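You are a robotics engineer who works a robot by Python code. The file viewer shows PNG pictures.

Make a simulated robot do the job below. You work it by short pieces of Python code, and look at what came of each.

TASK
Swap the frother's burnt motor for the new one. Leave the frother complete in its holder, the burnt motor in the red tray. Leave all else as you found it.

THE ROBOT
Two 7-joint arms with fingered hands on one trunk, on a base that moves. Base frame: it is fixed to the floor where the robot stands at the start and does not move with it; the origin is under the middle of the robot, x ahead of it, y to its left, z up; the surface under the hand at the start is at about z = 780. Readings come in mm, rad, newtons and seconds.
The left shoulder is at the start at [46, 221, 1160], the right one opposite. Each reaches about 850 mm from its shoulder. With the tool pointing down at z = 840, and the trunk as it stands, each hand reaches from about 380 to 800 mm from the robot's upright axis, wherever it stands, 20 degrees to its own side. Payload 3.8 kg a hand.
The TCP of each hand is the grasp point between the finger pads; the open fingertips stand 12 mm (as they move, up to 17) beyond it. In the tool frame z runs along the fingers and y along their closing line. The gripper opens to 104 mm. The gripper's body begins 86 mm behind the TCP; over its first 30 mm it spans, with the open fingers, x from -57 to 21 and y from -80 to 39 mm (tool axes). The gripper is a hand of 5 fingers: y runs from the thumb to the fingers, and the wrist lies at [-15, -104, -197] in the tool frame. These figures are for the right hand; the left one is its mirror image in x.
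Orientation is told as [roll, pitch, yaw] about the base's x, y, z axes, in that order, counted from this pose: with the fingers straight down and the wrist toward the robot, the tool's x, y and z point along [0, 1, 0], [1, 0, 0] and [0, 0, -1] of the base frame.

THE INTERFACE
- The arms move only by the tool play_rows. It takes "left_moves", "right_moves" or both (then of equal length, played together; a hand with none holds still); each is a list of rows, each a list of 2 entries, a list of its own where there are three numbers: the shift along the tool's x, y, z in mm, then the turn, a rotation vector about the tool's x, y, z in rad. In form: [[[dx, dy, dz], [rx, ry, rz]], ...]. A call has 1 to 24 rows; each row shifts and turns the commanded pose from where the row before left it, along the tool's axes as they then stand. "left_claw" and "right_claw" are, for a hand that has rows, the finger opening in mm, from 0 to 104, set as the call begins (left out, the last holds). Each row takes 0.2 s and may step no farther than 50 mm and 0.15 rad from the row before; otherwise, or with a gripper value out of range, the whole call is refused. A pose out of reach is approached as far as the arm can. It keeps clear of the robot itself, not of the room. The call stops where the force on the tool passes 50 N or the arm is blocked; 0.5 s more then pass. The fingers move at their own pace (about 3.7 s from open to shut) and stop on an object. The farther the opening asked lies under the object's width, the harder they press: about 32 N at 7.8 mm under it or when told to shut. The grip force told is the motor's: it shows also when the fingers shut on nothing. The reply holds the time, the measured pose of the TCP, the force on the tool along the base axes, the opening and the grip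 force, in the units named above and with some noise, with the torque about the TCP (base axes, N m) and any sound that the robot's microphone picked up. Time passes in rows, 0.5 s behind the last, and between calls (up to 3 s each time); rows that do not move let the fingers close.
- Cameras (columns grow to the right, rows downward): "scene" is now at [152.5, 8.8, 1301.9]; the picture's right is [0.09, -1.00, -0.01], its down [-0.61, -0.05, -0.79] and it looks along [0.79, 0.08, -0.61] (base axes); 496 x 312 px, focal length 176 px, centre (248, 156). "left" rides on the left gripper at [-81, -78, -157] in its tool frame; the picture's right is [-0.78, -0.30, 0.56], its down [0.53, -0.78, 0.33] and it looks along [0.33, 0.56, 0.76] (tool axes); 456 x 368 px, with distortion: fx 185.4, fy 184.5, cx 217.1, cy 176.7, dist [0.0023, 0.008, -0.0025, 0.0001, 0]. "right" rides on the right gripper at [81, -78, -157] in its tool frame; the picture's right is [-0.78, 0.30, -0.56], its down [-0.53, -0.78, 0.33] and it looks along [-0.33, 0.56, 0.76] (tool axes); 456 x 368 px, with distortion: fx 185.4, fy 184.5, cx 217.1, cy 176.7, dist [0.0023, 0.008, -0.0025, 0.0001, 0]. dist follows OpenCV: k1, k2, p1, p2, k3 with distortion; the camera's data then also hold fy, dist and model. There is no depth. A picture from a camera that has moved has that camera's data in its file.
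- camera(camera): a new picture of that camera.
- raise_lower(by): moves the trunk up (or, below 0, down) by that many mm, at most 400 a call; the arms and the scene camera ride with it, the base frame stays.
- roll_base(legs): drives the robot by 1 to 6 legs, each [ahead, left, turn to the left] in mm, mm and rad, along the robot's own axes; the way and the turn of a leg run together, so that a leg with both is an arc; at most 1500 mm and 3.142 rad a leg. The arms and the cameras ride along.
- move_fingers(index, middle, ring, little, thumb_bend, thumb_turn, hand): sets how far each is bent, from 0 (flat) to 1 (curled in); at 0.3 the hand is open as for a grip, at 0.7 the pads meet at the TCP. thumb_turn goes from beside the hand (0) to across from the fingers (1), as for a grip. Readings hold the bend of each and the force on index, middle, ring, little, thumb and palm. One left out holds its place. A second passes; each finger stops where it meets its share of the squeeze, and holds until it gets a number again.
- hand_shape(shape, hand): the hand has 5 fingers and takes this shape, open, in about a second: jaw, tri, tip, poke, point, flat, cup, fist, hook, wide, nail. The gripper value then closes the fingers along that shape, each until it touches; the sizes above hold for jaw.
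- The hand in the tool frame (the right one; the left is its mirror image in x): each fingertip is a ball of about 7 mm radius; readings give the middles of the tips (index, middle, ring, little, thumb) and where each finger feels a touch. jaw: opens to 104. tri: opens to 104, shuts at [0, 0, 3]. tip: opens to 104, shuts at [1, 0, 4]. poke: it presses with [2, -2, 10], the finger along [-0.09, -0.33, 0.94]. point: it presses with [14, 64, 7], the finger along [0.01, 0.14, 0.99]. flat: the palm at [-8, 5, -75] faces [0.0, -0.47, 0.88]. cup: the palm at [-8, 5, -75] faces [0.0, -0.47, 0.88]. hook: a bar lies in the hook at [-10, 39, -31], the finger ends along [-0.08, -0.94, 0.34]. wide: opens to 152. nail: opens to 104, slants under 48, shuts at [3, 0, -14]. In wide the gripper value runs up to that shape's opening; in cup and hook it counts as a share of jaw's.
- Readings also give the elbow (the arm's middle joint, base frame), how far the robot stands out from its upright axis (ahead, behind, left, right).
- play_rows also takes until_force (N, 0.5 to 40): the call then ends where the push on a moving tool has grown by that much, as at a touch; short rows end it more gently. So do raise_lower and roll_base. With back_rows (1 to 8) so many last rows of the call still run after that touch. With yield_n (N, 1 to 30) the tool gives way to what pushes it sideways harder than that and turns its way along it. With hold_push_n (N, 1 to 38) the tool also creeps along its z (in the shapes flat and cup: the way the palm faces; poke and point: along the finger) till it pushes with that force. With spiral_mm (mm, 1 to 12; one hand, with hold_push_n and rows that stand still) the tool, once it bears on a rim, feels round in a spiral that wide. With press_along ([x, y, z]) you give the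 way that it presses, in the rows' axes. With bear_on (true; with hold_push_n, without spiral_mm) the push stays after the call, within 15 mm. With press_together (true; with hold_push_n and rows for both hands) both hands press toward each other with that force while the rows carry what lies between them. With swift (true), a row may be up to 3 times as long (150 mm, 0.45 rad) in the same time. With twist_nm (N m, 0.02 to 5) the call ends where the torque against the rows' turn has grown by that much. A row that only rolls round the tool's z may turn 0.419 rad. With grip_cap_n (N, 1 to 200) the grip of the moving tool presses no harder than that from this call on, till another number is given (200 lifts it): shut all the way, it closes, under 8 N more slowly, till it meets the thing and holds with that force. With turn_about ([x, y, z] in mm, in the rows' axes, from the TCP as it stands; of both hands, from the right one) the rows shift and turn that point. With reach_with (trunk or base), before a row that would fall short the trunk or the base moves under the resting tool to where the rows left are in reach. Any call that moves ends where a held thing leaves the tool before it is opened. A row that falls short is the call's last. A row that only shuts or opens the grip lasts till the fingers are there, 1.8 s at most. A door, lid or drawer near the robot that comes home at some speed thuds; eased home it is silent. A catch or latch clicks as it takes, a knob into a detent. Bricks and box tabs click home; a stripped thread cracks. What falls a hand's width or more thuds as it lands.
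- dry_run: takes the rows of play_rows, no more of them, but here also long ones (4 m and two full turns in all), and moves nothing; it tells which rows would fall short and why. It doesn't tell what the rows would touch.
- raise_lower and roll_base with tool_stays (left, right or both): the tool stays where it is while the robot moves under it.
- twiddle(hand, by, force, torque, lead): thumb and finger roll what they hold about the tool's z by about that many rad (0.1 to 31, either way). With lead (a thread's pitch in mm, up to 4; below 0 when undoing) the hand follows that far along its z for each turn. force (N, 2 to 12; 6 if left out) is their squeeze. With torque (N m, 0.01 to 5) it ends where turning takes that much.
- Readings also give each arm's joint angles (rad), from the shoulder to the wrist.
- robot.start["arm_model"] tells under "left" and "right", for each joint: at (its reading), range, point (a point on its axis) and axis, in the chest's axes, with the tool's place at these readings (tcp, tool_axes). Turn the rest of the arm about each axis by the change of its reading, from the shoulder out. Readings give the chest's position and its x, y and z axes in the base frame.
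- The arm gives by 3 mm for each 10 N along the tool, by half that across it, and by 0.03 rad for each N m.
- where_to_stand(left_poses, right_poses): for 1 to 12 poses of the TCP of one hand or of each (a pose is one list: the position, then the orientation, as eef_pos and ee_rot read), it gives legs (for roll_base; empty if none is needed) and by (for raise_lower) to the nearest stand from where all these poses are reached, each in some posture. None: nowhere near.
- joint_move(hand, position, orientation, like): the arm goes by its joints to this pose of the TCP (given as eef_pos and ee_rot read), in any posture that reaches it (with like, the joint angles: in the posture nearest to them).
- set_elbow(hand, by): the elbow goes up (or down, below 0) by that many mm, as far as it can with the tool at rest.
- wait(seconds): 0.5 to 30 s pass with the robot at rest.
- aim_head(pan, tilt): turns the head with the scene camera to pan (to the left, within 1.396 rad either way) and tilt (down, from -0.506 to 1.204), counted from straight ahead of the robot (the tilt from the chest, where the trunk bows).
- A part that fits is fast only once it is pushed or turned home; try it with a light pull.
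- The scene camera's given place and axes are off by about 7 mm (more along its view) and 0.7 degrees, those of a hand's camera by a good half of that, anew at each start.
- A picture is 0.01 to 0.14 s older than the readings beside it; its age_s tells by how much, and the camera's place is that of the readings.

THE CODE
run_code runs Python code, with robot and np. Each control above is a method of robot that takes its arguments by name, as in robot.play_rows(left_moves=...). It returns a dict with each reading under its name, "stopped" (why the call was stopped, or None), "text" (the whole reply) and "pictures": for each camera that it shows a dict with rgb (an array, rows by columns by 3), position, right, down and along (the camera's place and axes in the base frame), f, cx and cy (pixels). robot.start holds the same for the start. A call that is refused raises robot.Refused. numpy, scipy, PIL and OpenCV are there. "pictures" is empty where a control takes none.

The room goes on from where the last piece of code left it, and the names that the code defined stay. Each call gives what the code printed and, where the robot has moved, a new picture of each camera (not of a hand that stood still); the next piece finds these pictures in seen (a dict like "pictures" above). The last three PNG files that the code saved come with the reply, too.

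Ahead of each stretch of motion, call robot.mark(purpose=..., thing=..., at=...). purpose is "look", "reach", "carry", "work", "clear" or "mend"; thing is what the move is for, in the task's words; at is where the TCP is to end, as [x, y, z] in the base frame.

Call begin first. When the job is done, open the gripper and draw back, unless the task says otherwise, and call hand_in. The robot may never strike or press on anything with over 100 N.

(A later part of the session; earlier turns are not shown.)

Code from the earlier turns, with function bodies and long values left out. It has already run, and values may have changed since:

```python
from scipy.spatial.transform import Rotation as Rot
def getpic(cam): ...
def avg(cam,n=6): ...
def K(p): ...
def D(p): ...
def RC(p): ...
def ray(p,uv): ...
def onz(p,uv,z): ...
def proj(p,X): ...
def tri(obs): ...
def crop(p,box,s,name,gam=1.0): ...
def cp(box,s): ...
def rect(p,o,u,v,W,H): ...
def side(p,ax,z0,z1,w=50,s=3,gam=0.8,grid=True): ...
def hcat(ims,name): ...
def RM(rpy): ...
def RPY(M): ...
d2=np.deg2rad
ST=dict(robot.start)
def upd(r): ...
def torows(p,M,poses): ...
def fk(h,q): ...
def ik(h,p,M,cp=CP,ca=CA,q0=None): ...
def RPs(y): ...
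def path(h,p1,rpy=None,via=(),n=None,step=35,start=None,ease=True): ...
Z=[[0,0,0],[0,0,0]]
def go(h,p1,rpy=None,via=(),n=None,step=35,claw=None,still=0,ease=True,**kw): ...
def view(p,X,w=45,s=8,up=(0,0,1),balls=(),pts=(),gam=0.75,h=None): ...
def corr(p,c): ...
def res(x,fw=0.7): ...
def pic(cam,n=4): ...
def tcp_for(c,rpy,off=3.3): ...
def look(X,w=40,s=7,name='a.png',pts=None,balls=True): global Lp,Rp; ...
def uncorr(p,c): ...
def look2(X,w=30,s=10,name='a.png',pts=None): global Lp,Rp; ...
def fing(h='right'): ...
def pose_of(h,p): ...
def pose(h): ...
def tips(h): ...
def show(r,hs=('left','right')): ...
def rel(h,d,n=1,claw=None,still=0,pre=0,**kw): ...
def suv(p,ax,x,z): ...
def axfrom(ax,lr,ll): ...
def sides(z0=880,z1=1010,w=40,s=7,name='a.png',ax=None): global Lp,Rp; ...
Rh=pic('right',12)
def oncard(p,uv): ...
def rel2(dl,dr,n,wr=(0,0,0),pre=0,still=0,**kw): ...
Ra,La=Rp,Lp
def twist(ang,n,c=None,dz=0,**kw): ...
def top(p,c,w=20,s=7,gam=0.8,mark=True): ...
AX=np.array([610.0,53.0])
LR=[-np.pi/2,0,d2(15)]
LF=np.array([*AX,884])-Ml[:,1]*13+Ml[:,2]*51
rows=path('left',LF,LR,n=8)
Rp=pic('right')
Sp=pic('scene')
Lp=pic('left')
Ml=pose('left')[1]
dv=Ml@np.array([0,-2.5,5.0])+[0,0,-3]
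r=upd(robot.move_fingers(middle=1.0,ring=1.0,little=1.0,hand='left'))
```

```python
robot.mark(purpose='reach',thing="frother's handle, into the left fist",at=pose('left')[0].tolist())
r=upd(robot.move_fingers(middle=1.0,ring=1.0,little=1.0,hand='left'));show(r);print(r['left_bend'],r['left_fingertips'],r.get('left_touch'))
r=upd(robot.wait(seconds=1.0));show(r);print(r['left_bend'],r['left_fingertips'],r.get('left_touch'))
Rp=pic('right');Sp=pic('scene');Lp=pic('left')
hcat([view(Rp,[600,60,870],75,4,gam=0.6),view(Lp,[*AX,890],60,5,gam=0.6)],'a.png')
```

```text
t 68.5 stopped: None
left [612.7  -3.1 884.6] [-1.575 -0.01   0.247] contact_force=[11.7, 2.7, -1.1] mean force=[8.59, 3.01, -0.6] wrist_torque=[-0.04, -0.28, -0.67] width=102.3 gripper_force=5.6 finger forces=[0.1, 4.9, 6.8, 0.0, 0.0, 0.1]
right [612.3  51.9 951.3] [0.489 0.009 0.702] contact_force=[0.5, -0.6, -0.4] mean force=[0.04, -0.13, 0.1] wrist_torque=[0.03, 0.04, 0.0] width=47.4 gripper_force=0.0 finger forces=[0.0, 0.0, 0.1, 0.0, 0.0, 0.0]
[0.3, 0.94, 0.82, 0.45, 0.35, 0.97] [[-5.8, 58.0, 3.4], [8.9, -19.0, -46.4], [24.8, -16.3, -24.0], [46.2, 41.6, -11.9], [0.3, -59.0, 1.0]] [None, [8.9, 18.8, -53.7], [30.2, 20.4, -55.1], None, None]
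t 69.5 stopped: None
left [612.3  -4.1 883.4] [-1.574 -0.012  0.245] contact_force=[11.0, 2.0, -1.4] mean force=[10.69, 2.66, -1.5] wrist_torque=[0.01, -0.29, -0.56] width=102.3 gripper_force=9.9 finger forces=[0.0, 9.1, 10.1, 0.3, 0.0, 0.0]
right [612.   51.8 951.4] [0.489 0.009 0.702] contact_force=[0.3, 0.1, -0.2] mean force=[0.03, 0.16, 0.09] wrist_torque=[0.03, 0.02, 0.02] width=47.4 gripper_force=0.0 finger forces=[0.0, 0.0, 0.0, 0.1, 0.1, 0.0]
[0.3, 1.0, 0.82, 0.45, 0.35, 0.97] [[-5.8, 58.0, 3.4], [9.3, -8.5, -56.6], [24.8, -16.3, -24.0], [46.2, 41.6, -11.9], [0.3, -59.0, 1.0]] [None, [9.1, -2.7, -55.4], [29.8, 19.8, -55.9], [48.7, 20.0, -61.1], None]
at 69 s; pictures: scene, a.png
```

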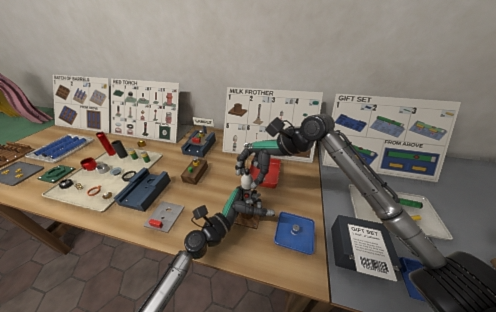

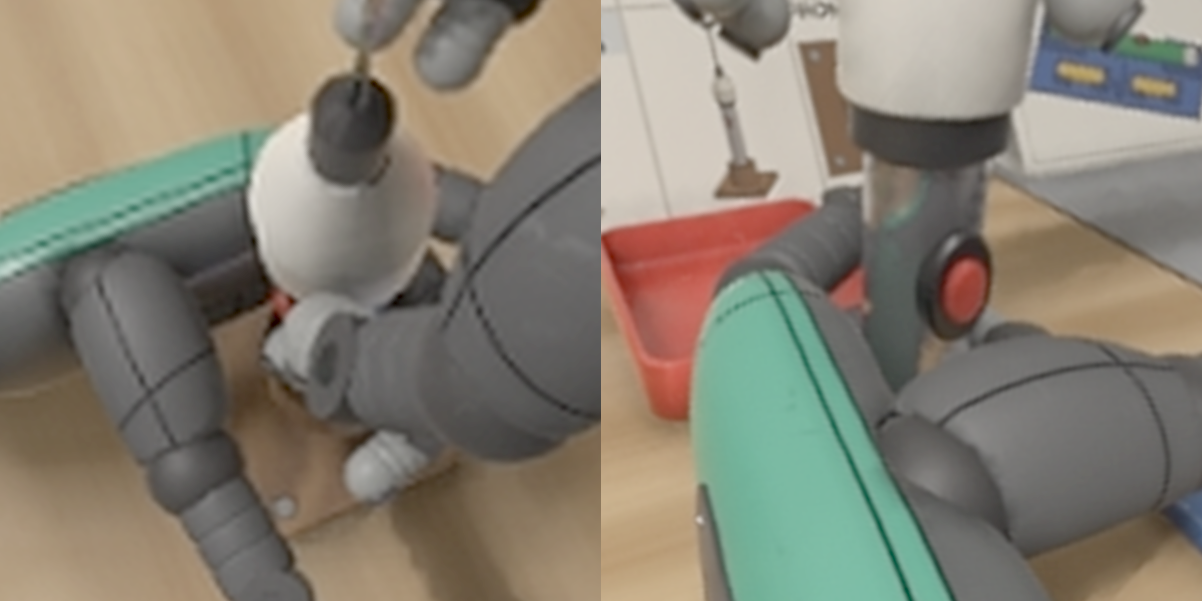

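```python
robot.mark(purpose='reach',thing="frother's handle, into the left fist",at=(pose('left')[0]+[5,2,0]).tolist())
r=rel('left',[9,2.5,0],n=2);print(r['left_bend'],r['left_fingertips'],r.get('left_touch'))
r=upd(robot.move_fingers(middle=1.0,ring=1.0,little=1.0,hand='left'));show(r);print(r['left_bend'],r['left_fingertips'],r.get('left_touch'))
Rp=pic('right');Sp=pic('scene');Lp=pic('left')
hcat([view(Rp,[600,60,870],75,4,gam=0.6),view(Lp,[*AX,890],60,5,gam=0.6)],'a.png')
hcat([side(p,AX,880,1080,40,5) for p in (Rp,Lp)],'b.png')
```

```text
t 70.4 stopped: None
left [617.   -3.7 883.3] [-1.571 -0.007  0.258] contact_force=[0.5, -0.3, 0.9] wrist_torque=[0.07, -0.1, -0.09] width=102.3 gripper_force=11.1 finger forces=[0.1, 13.3, 8.6, 0.1, 0.0, 0.0]
right [609.9  51.2 951. ] [0.486 0.009 0.704] contact_force=[0.4, -0.3, -0.3] wrist_torque=[0.04, -0.01, 0.01] width=47.4 gripper_force=0.1 finger forces=[0.0, 0.1, 0.1, 0.0, 0.1, 0.1]
[0.3, 0.99, 0.82, 0.46, 0.35, 0.97] [[-5.8, 58.0, 3.4], [8.8, -6.3, -56.4], [24.8, -16.3, -24.0], [46.7, 40.9, -12.6], [0.3, -59.0, 1.0]] [None, [9.3, -0.8, -54.0], [28.6, 20.2, -55.3], None, None]
t 71.8 stopped: None
left [619.6  -2.  881.8] [-1.578 -0.028  0.251] contact_force=[7.0, 2.1, -7.3] mean force=[3.46, 0.27, -0.67] wrist_torque=[-0.25, -0.96, -0.45] width=102.3 gripper_force=27.4 finger forces=[0.0, 23.6, 9.0, 22.2, 0.1, 0.0]
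right [611.   50.  950.5] [0.488 0.01  0.702] contact_force=[-0.1, 0.2, 0.1] mean force=[-0.19, 0.41, 0.19] wrist_torque=[0.02, -0.04, -0.02] width=47.4 gripper_force=0.0 finger forces=[0.1, 0.0, 0.0, 0.0, 0.0, 0.0]
[0.3, 0.99, 0.87, 0.76, 0.35, 0.97] [[-5.8, 58.0, 3.4], [8.8, -7.5, -56.0], [24.6, -21.7, -35.0], [37.9, -3.4, -19.9], [0.3, -59.0, 1.0]] [None, [9.2, -3.0, -55.0], [28.9, 16.9, -55.0], [46.6, 16.3, -56.7], None]
at 72 s; pictures: scene, left, a.png, b.png
```

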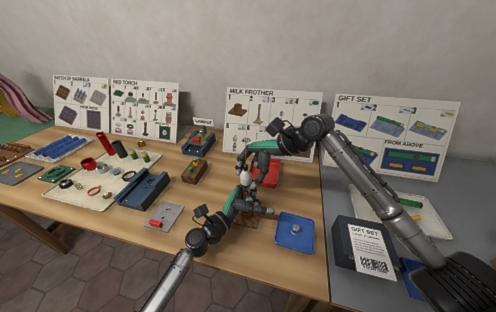

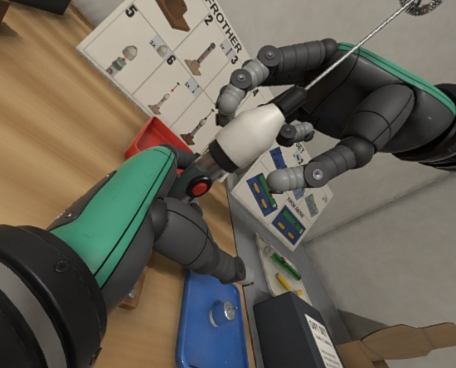

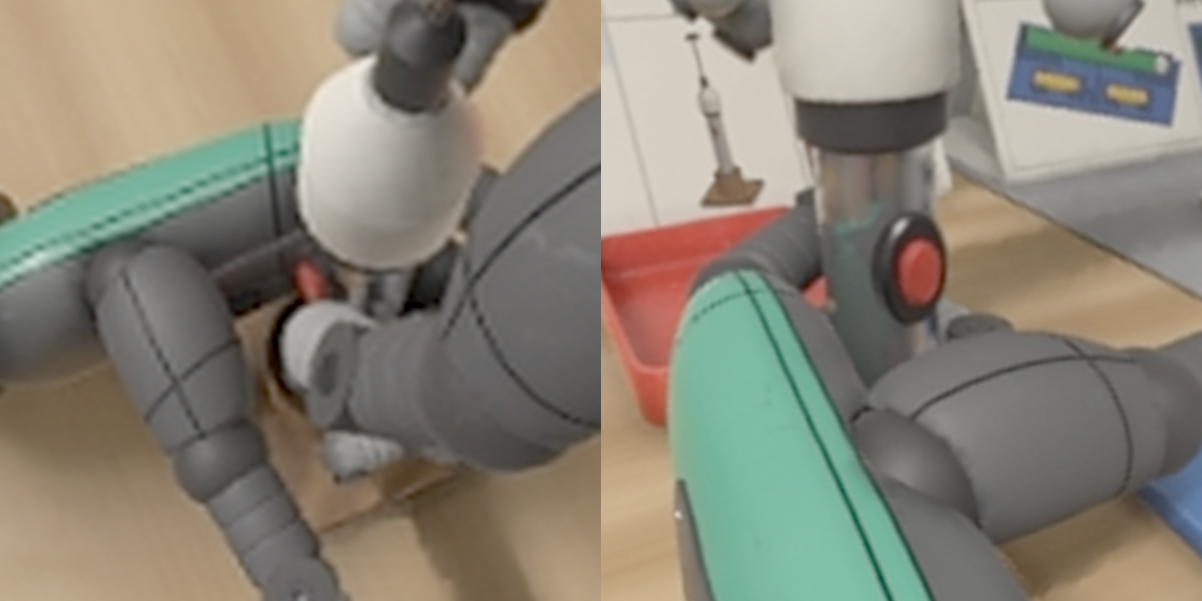

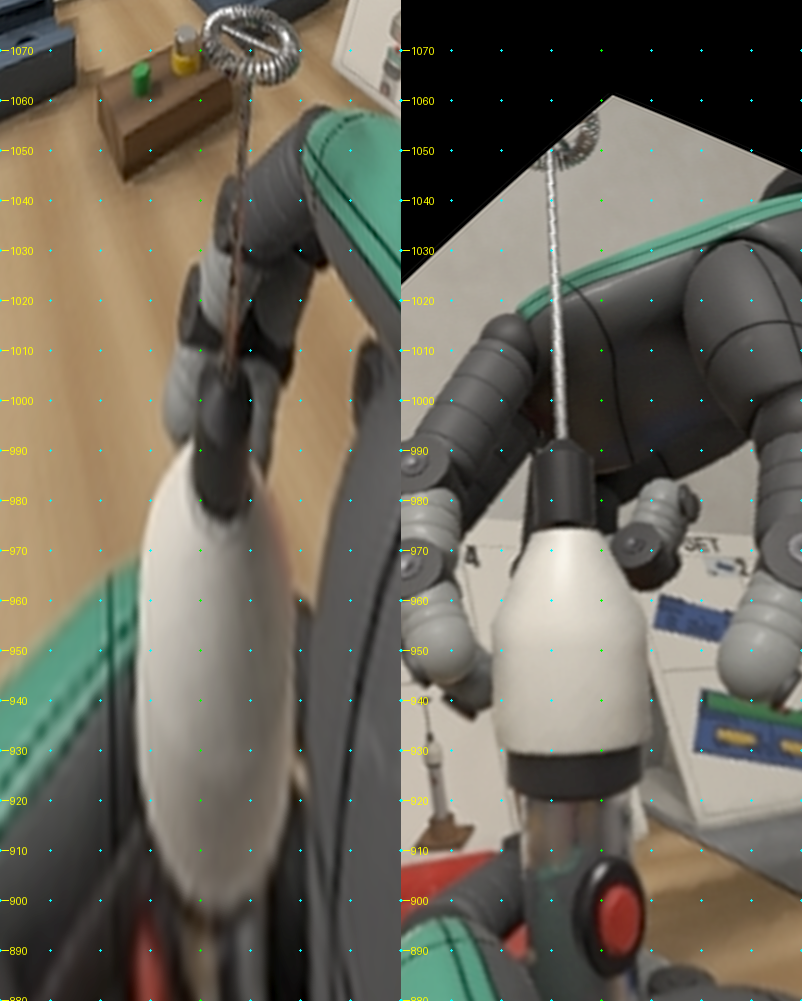

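```python
robot.mark(purpose='reach',thing="frother's handle, into the left fist",at=pose('left')[0].tolist())
r=upd(robot.move_fingers(index=0.9,hand='left'));show(r);print(r['left_bend'],r['left_fingertips'],r.get('left_touch'))
r=upd(robot.wait(seconds=1.0));show(r);print(r['left_bend'],r['left_fingertips'],r.get('left_touch'))
Rp=pic('right');Sp=pic('scene');Lp=pic('left')
hcat([view(Rp,[600,60,870],75,4,gam=0.6),view(Lp,[*AX,890],60,5,gam=0.6)],'a.png')
hcat([side(p,AX,880,1080,40,5) for p in (Rp,Lp)],'b.png')
```

```text
t 73.1 stopped: None
left [620.7  -0.8 884.6] [-1.582 -0.03   0.248] contact_force=[10.4, 1.3, -5.6] mean force=[8.93, 1.3, -6.18] wrist_torque=[-0.04, -0.98, -0.62] width=43.2 gripper_force=28.0 finger forces=[0.2, 22.4, 12.4, 21.0, 0.0, 0.0]
right [611.2  50.3 950.8] [0.488 0.01  0.702] contact_force=[0.2, 0.1, -0.4] mean force=[0.12, -0.08, 0.0] wrist_torque=[0.03, -0.01, -0.01] width=47.4 gripper_force=0.0 finger forces=[0.0, 0.0, 0.0, 0.0, 0.1, 0.0]
[0.74, 0.98, 0.9, 0.81, 0.35, 0.98] [[-6.7, -0.9, -1.9], [9.0, -9.1, -54.9], [22.8, -25.1, -42.2], [36.1, -12.4, -30.4], [0.3, -59.0, 1.0]] [None, [8.9, -4.7, -55.0], [28.8, 14.8, -54.9], [46.8, 13.5, -56.9], None]
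t 74.4 stopped: None
left [620.9  -0.9 884.9] [-1.579 -0.029  0.25 ] contact_force=[9.7, 1.4, -2.7] mean force=[9.62, 1.5, -3.31] wrist_torque=[0.13, -0.88, -0.59] width=36.1 gripper_force=25.0 finger forces=[0.1, 19.8, 7.4, 22.9, 0.0, 0.0]
right [611.2  50.2 950.7] [0.488 0.01  0.702] contact_force=[0.3, -0.1, -0.4] mean force=[-0.21, -0.2, 0.15] wrist_torque=[0.03, 0.0, 0.0] width=47.4 gripper_force=0.1 finger forces=[0.0, 0.1, 0.0, 0.0, 0.0, 0.0]
[0.85, 0.98, 0.91, 0.83, 0.34, 1.0] [[-4.0, -16.3, -26.2], [9.0, -10.0, -55.8], [22.5, -26.2, -42.9], [35.9, -13.2, -33.2], [0.3, -59.0, 1.0]] [None, [10.1, -6.4, -55.4], [29.1, 14.3, -55.8], [47.1, 13.2, -57.0], None]
at 75 s; pictures: scene, left, a.png, b.png
```

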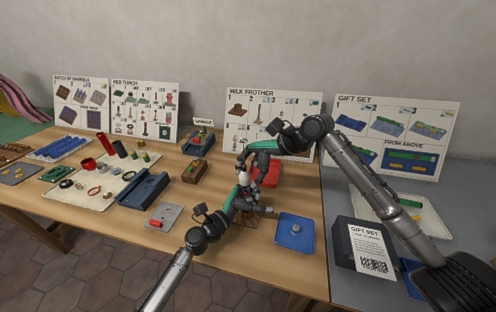

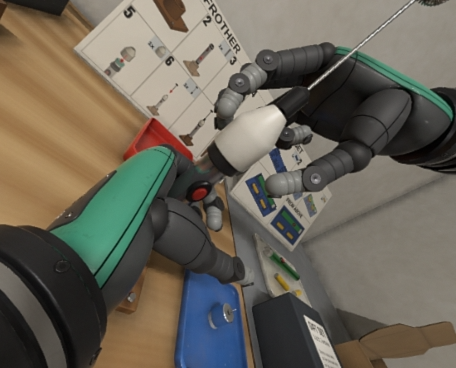

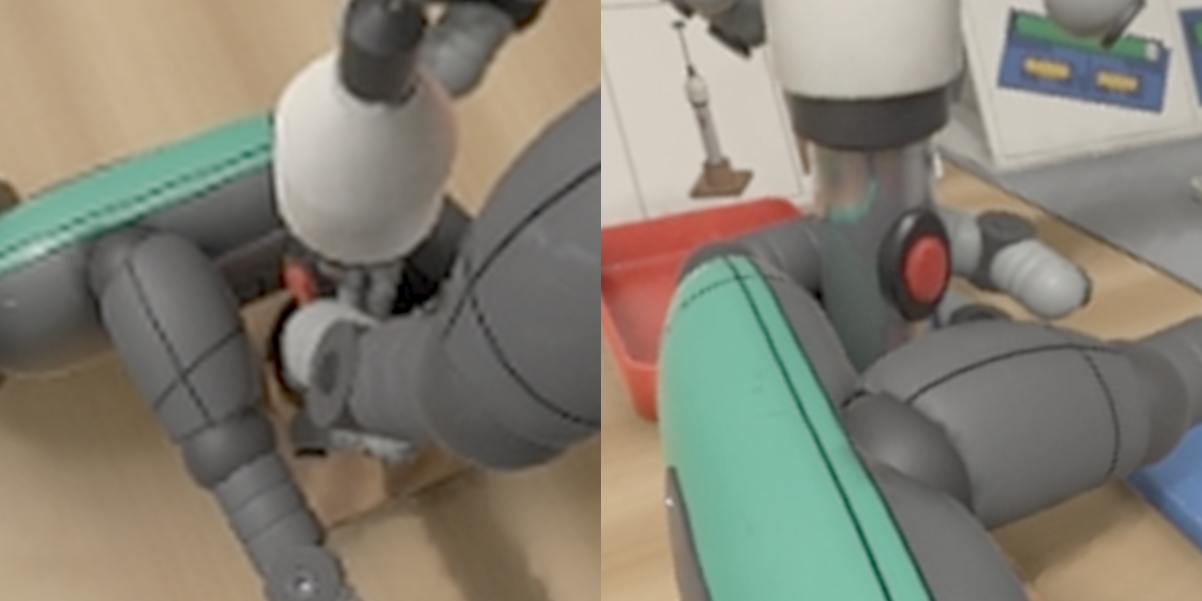

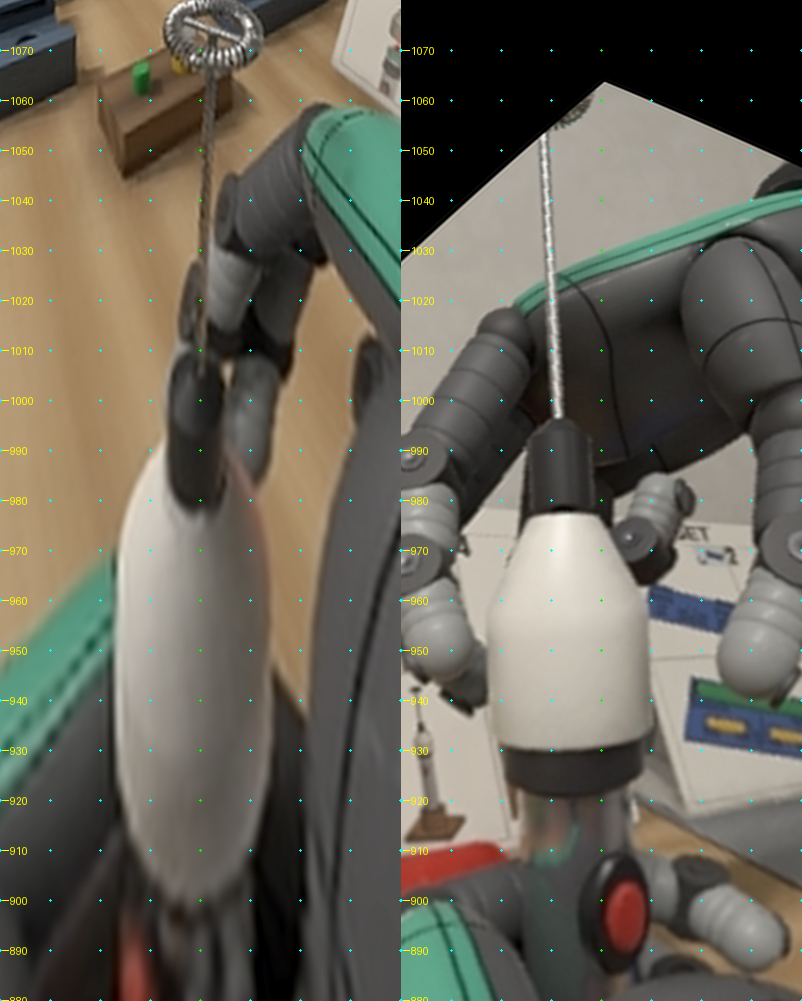

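```python
a1=axfrom(AX,-1.3,-6.2);a2=axfrom(AX,-1.0,-7.8);print(a1,a2)
CR=[d2(23),d2(2.5),d2(40)]
Rpre=tcp_for([*(a1+[1,-1]),940],CR,3.8)
robot.mark(purpose='reach',thing="frother's cone, under its rim",at=Rpre.tolist())
Ml=pose('left')[1]
r=upd(robot.play_rows(left_moves=[[(Ml.T@np.array([4.5,-0.5,0])/3).tolist(),[0,0,0]]]*3,right_moves=path('right',Rpre,CR,n=3)));show(r);print(r['left_bend'],r['left_fingertips'],r.get('left_touch'))
AX=a1
sides(880,1080,40,5,'b.png')
vs=look2([*AX,935],40,7.5)
```

```text
[613.243  58.334] [614.583  59.317]
t 76.4 stopped: None
left [624.1  -2.6 884. ] [-1.577 -0.024  0.251] contact_force=[5.6, 1.0, -5.5] wrist_torque=[-0.07, -0.99, -0.35] width=44.2 gripper_force=23.2 finger forces=[0.0, 20.0, 9.6, 17.5, 0.1, 0.1]
right [616.7  55.8 944.6] [0.404 0.045 0.701] contact_force=[-0.2, -0.6, 0.4] wrist_torque=[0.0, 0.01, 0.01] width=47.4 gripper_force=0.1 finger forces=[0.0, 0.0, 0.0, 0.0, 0.1, 0.1]
[0.9, 0.97, 0.94, 0.87, 0.34, 1.0] [[-3.8, -15.8, -38.3], [8.1, -11.3, -53.5], [21.5, -26.0, -49.4], [34.1, -18.2, -42.0], [0.3, -59.0, 1.0]] [None, [8.6, -7.1, -54.8], [28.2, 11.4, -54.8], [46.3, 12.1, -57.0], None]
at 76 s; pictures: scene, right, left, b.png, a.png
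```

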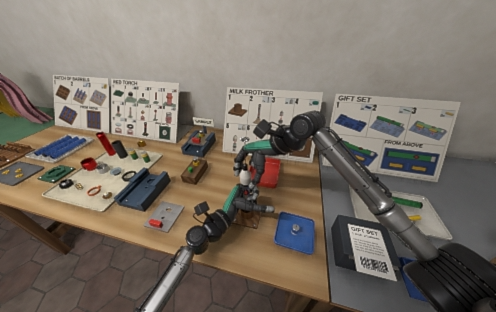

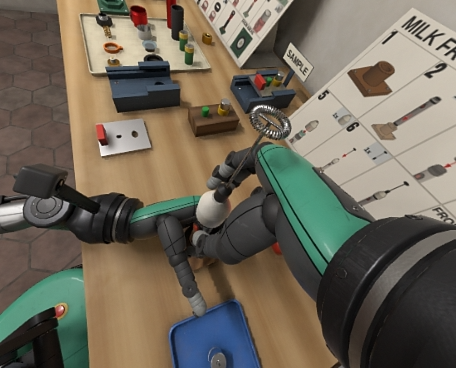

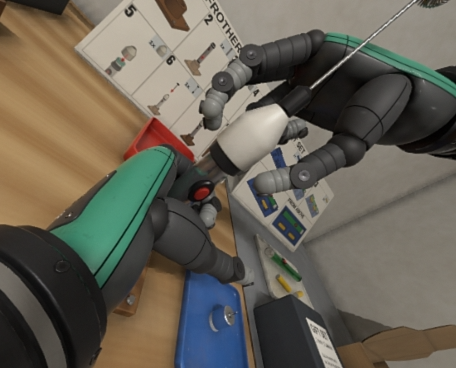

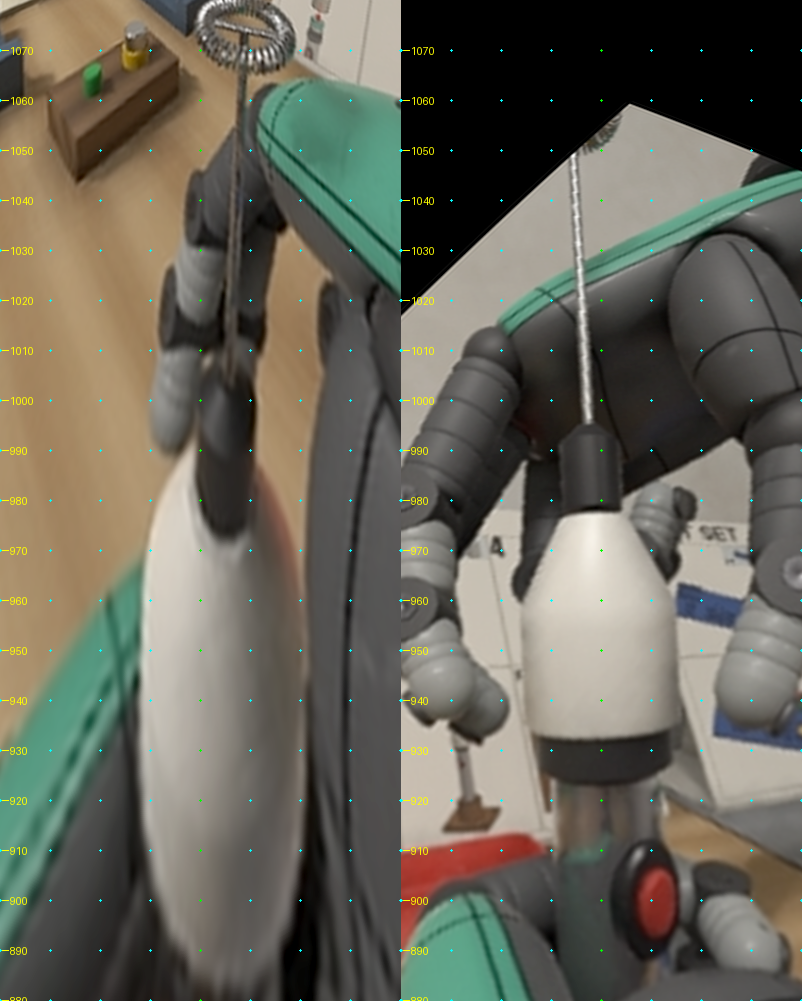

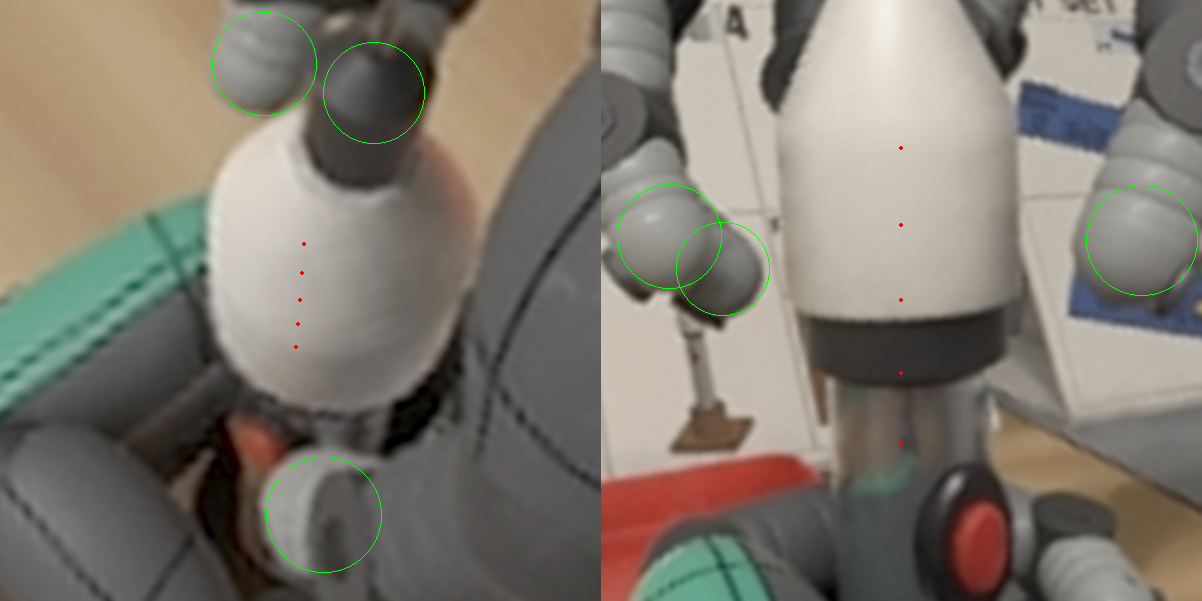

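```python
AX=axfrom(AX,4.5,0.5);print(AX)
CG=tcp_for([*AX,931],CR,3.6)
robot.mark(purpose='reach',thing="frother's cone, under its rim",at=CG.tolist())
r=go('right',CG,CR,n=2,until_force=5);print(CG)
r=upd(robot.play_rows(right_moves=[Z],right_claw=10,grip_cap_n=20));show(r);fing();print(r['left_bend'],r.get('left_touch'))
vs=look2([*AX,935],40,7.5)
```

```text
[616.681  55.273]
t 77.5 stopped: None
left [623.6  -3.1 884.7] [-1.576 -0.023  0.249] contact_force=[5.6, -0.2, -4.5] wrist_torque=[-0.06, -0.94, -0.45] width=44.2 gripper_force=23.2 finger forces=[0.0, 19.7, 11.5, 16.3, 0.0, 0.0]
right [615.9  53.9 934.5] [0.404 0.046 0.7  ] contact_force=[0.3, -0.2, 0.1] wrist_torque=[0.01, -0.03, -0.01] width=47.4 gripper_force=0.1 finger forces=[0.0, 0.0, 0.0, 0.1, 0.1, 0.0]
[617.696  54.288 934.311]
t 78.9 stopped: None
left [624.9  -5.8 884.5] [-1.574 -0.018  0.242] contact_force=[12.1, -2.9, -0.8] mean force=[8.4, -1.66, -0.43] wrist_torque=[0.1, -0.52, -0.64] width=44.2 gripper_force=10.5 finger forces=[0.0, 6.2, 8.7, 7.1, 0.1, 0.0]
right [615.5  51.9 932.1] [0.404 0.049 0.7  ] contact_force=[-3.4, -3.6, 0.3] mean force=[-1.45, -1.01, 0.15] wrist_torque=[-0.11, -0.02, 0.03] width=22.2 gripper_force=20.5 finger forces=[8.3, 0.2, 0.0, 0.0, 13.2, 0.1]
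right tips [[8.2, 18.4, 2.7], [-8.2, 8.7, 0.6], [-1.4, -15.4, 1.1]] touch [[8.8, 14.6, 1.5], None, None, None, [1.0, -12.8, 1.1]]
[0.9, 0.95, 1.0, 0.91, 0.34, 1.0] [None, [8.0, -4.8, -53.9], [29.2, 7.3, -56.9], [44.7, 9.5, -61.2], None]
at 79 s; pictures: scene, right, left, a.png
```

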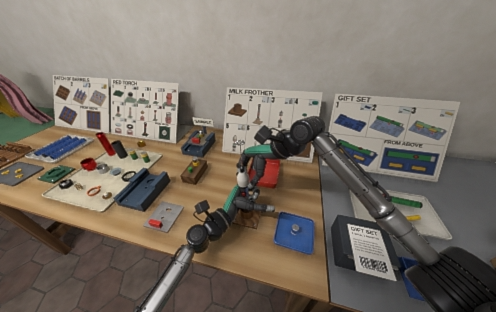

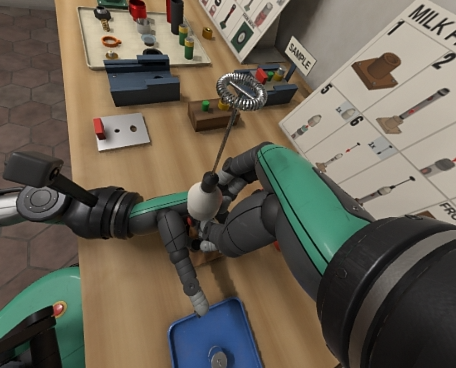

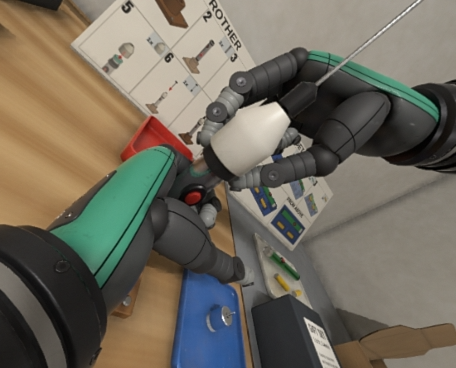

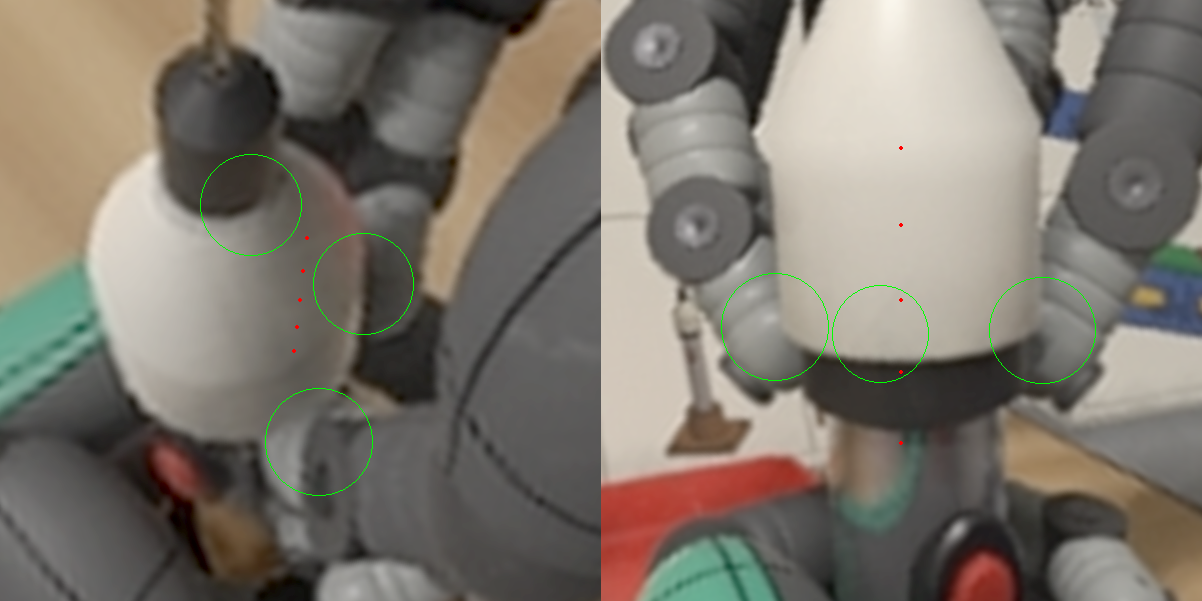

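```python
AX=np.array([610.3,52.8]);LR=[-np.pi/2,0,d2(10)];Ml=RM(LR)
Lpre=np.array([*AX,876])-Ml[:,2]*27
robot.mark(purpose='mend',thing="frother's handle: back to the fingertip grip",at=Lpre.tolist())
r=upd(robot.play_rows(right_moves=[Z],right_claw=52));show(r)
r=upd(robot.hand_shape(shape='jaw',hand='left'));show(r);print(r['left_bend'],r['left_fingertips'])
if max(r['left_bend'][:4])>0.5:
    r=upd(robot.wait(seconds=1.0));show(r);print(r['left_bend'],r['left_fingertips'])
sides(880,1080,40,5,'b.png')
```

```text
t 81.7 stopped: None
left [624.3  -9.2 886.2] [-1.577 -0.018  0.239] contact_force=[13.8, -8.6, 1.0] mean force=[11.45, -9.4, 2.89] wrist_torque=[0.09, -0.52, -0.62] width=44.2 gripper_force=13.5 finger forces=[0.0, 10.4, 2.9, 13.5, 0.0, 0.0]
right [616.3  52.9 931.3] [0.401 0.043 0.7  ] contact_force=[-0.1, -0.4, -1.0] mean force=[1.97, -0.72, -0.41] wrist_torque=[-0.02, -0.02, 0.01] width=52.4 gripper_force=0.0 finger forces=[0.1, 0.0, 0.0, 0.0, 0.1, 0.0]
t 82.6 stopped: None
left [622.2  -2.1 883.5] [-1.576 -0.006  0.25 ] contact_force=[-0.1, -0.3, -1.7] wrist_torque=[-0.02, -0.03, -0.06] width=64.1 gripper_force=0.1 finger forces=[0.0, 0.0, 0.0, 0.0, 0.0, 0.0]
right [613.7  54.6 932.8] [0.4   0.041 0.7  ] contact_force=[0.0, -0.5, 0.3] wrist_torque=[0.01, 0.0, -0.04] width=52.4 gripper_force=0.0 finger forces=[0.0, 0.0, 0.0, 0.0, 0.0, 0.0]
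[0.84, 0.9, 0.97, 0.85, 0.23, 0.98] [[-4.8, -9.9, -26.5], [10.9, -6.4, -41.1], [22.7, -20.7, -57.9], [35.6, -15.6, -36.8], [0.4, -63.8, -0.1]]
t 83.9 stopped: None
left [622.2  -2.2 882.6] [-1.576 -0.001  0.26 ] contact_force=[0.7, -0.2, -0.4] mean force=[0.01, -0.1, -0.27] wrist_torque=[0.01, 0.01, -0.02] width=102.0 gripper_force=0.1 finger forces=[0.0, 0.1, 0.0, 0.0, 0.0, 0.0]
right [615.2  54.9 933. ] [0.4   0.043 0.699] contact_force=[0.4, -0.1, 1.0] mean force=[-0.01, 0.01, -0.14] wrist_torque=[0.03, -0.03, 0.01] width=52.4 gripper_force=0.1 finger forces=[0.1, 0.0, 0.1, 0.0, 0.0, 0.1]
[0.31, 0.3, 0.3, 0.3, 0.33, 0.97] [[-5.9, 58.7, 3.2], [10.7, 59.2, 4.2], [26.5, 59.5, 0.3], [42.7, 57.5, -19.4], [0.2, -59.2, 1.7]]
at 84 s; pictures: scene, right, left, b.png
```

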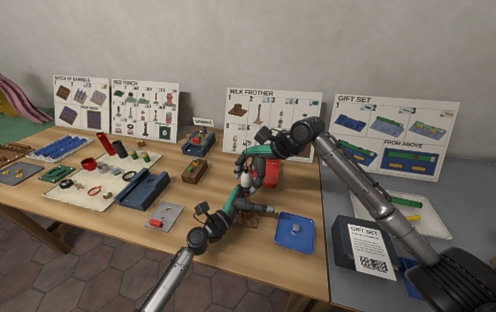

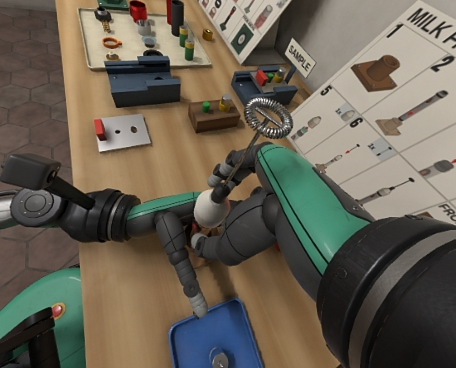

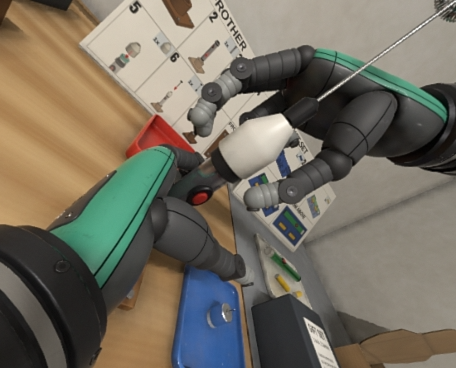

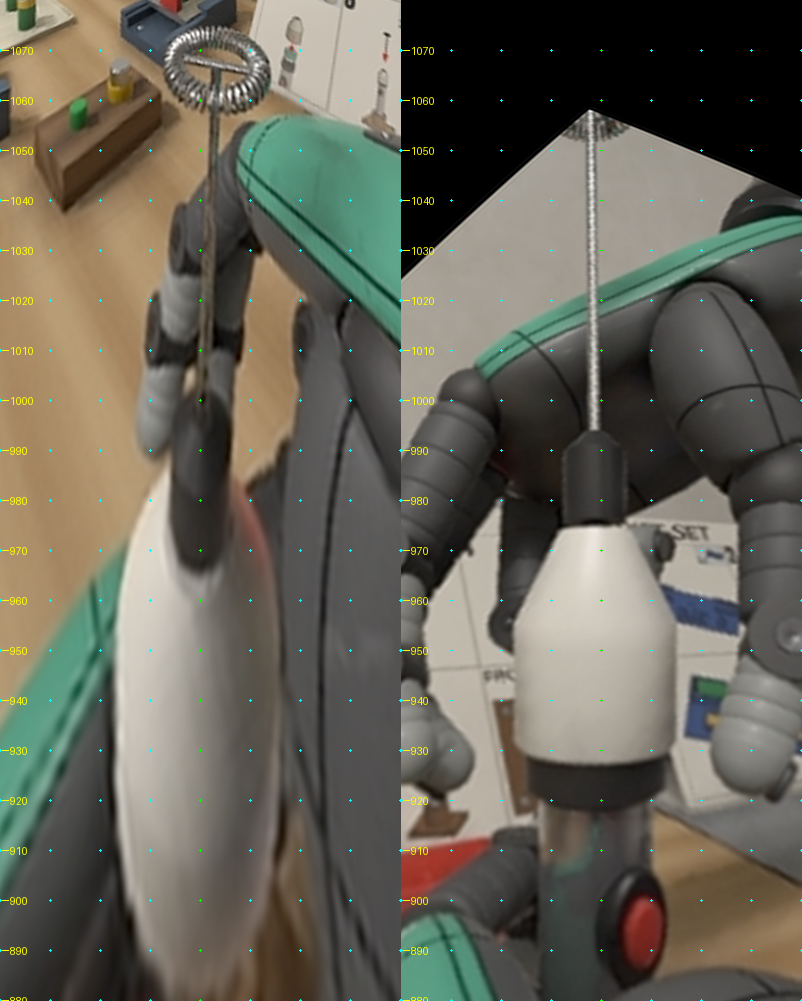

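```python
Lp=pic('left',12)
hcat([view(Lp,[*AX,976],16,18,gam=0.6),view(Lp,[*AX,928],20,14.4,gam=0.5)],'a.png')
hcat([top(p,[614,52,1063],20,9) for p in (Rh,Ra,Rp)],'b.png')
```

```text
at 84 s; pictures: a.png, b.png
```

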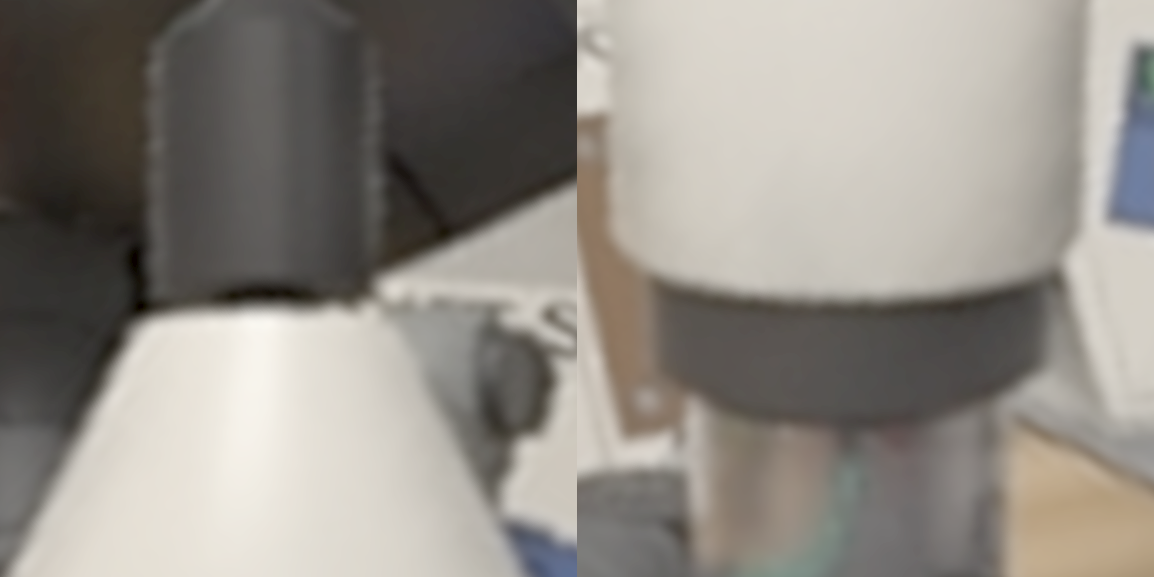

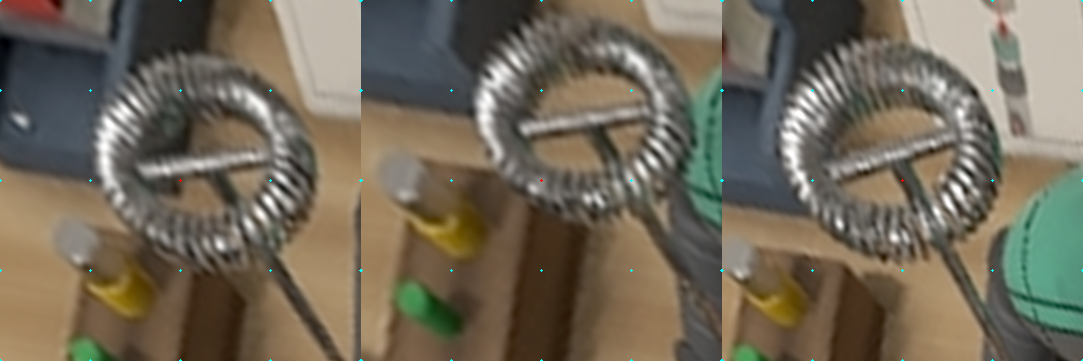

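```python
Ml=RM(LR);Lpre=np.array([*AX,880])-Ml[:,2]*27
LG=np.array([609.6,56.8,872])
robot.mark(purpose='mend',thing="frother's handle: back to the fingertip grip",at=LG.tolist())
r=go('left',Lpre,LR,n=5)
r=upd(robot.hand_shape(shape='tri',hand='left'));print(r['left_bend'])
r=upd(robot.play_rows(left_moves=[Z]*4+path('left',LG,LR,n=6),left_claw=30));show(r);print(r['left_bend'],r['left_eef_pos'])
sides(850,1010,40,6)
hcat([view(p,[*AX,872],40,7,balls=tips('left'),pts=[[*AX,z] for z in range(832,1080,10)]) for p in (Rp,Lp)],'b.png');print(tips('left'))
```

```text
t 86.0 stopped: None
left [605.7  77.8 877.3] [-1.569  0.003  0.175] contact_force=[-0.1, -0.3, -0.5] wrist_torque=[0.0, 0.01, -0.02] width=102.0 gripper_force=0.0 finger forces=[0.0, 0.0, 0.0, 0.0, 0.1, 0.0]
right [615.3  54.9 932.9] [0.4   0.043 0.699] contact_force=[0.3, 1.0, -0.3] wrist_torque=[-0.03, 0.02, 0.02] width=52.4 gripper_force=0.0 finger forces=[0.0, 0.0, 0.1, 0.1, 0.0, 0.1]
[0.31, 0.3, 0.92, 0.93, 0.3, 0.97]
t 90.6 stopped: None
left [611.2  57.5 873.3] [-1.567  0.002  0.176] contact_force=[-0.5, 0.1, 1.0] wrist_torque=[-0.01, 0.02, -0.02] width=29.1 gripper_force=0.0 finger forces=[0.0, 0.1, 0.0, 0.1, 0.1, 0.1]
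right [615.3  54.9 933. ] [0.4   0.043 0.699] contact_force=[-0.6, -0.2, 0.2] wrist_torque=[0.03, 0.02, -0.03] width=52.4 gripper_force=0.0 finger forces=[0.0, 0.0, 0.1, 0.0, 0.1, 0.0]
[0.58, 0.59, 0.95, 0.96, 0.59, 1.0] [610.9, 55.1, 873.6]
[[633.711  57.22  881.732]
 [633.973  57.838 864.133]
 [594.143 111.951 848.605]
 [591.738 117.352 837.728]
 [589.274  50.559 873.423]]
at 91 s; pictures: scene, left, a.png, b.png
```

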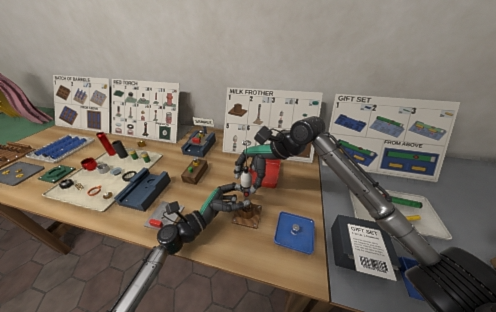

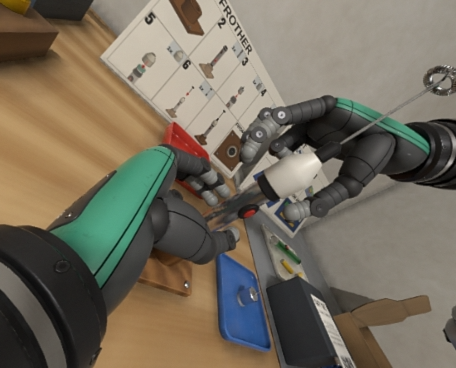

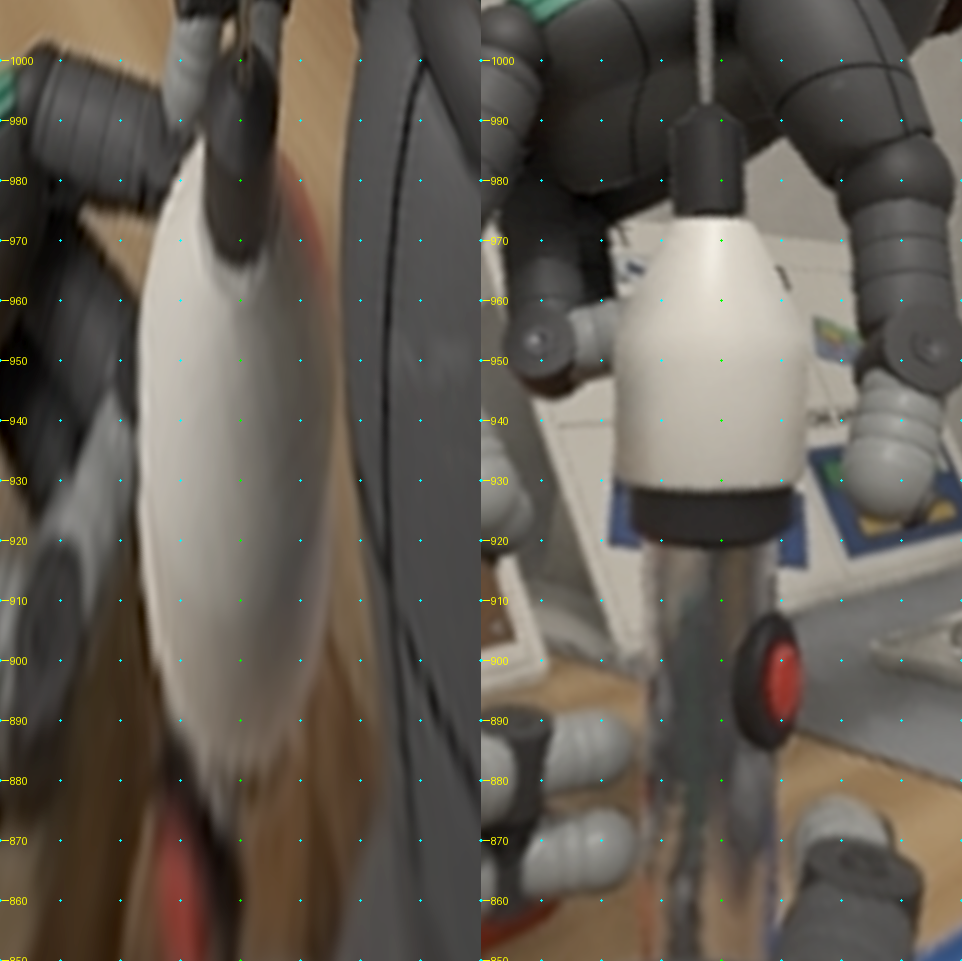

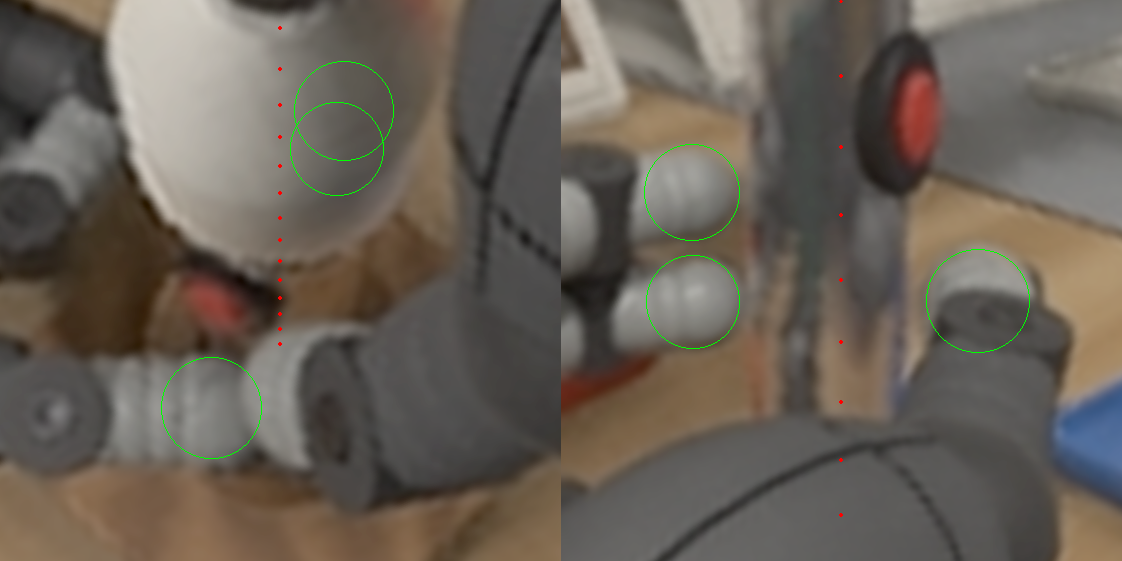

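```python
robot.mark(purpose='reach',thing="frother's handle",at=(pose('left')[0]+[-4,-1,0]).tolist())
r=upd(robot.play_rows(left_moves=[Z],left_claw=8,grip_cap_n=200));show(r);fing('left')
lean=Rot.from_rotvec(np.array([np.sin(d2(10)),-np.cos(d2(10)),0])*d2(2.5)).as_matrix()
CR=RPY(lean@RM([d2(23),0,d2(40)]));print(CR,lean[:,2])
AX=np.array([604.5,53.0]);CG=tcp_for([*AX,929],CR,3.6)
Ml=pose('left')[1]
r=upd(robot.play_rows(left_moves=[[[0.5,-2,0.1],[0,0,0]]]*4,right_moves=path('right',CG,CR,n=4)));show(r);fing('left')
sides(850,1010,40,6)
vs=look2([*AX,931],40,7.5,'b.png');print(tips('right'))
```

```text
t 92.5 stopped: None
left [609.3  57.2 874.1] [-1.569  0.006  0.176] contact_force=[-1.2, -0.4, -0.2] mean force=[-0.58, -0.07, 0.25] wrist_torque=[0.02, 0.11, 0.02] width=14.9 gripper_force=27.9 finger forces=[14.0, 15.7, 0.1, 0.1, 31.0, 0.0]
right [615.2  54.9 933. ] [0.4   0.043 0.699] contact_force=[1.2, 0.6, 0.4] mean force=[0.03, 0.08, -0.32] wrist_torque=[0.01, -0.02, 0.0] width=52.4 gripper_force=0.0 finger forces=[0.0, 0.1, 0.0, 0.0, 0.0, 0.1]
left tips [[-10.3, 15.3, 3.4], [3.8, 14.7, 2.8], [-1.0, -15.3, 2.3]] touch [[-9.9, 11.1, 4.0], [5.0, 10.6, 2.6], None, None, [-0.2, -10.8, 3.3]]
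[ 0.38  -0.038  0.699] [-0.043 -0.008  0.999]
t 94.5 stopped: None
left [603.9  54.6 873.2] [-1.569  0.     0.177] contact_force=[6.1, -1.1, -0.7] wrist_torque=[0.01, -0.06, 0.01] width=14.6 gripper_force=29.9 finger forces=[15.0, 18.1, 0.0, 0.1, 26.8, 0.0]
right [605.5  51.8 932.8] [ 0.381 -0.034  0.698] contact_force=[0.3, 0.8, 0.8] wrist_torque=[-0.01, -0.02, 0.01] width=52.4 gripper_force=0.1 finger forces=[0.0, 0.0, 0.1, 0.0, 0.0, 0.0]
left tips [[-9.7, 16.0, 4.5], [7.3, 16.2, 4.1], [-1.0, -14.2, 2.6]] touch [[-8.6, 12.8, 3.7], [6.9, 12.9, 4.0], None, None, [-1.3, -9.4, 2.6]]
[[624.821  81.126 933.381]
 [635.527  67.957 926.25 ]
 [627.285  12.761 974.227]
 [634.951   1.934 976.545]
 [579.683  31.492 928.658]]
at 95 s; pictures: scene, right, left, a.png, b.png
```

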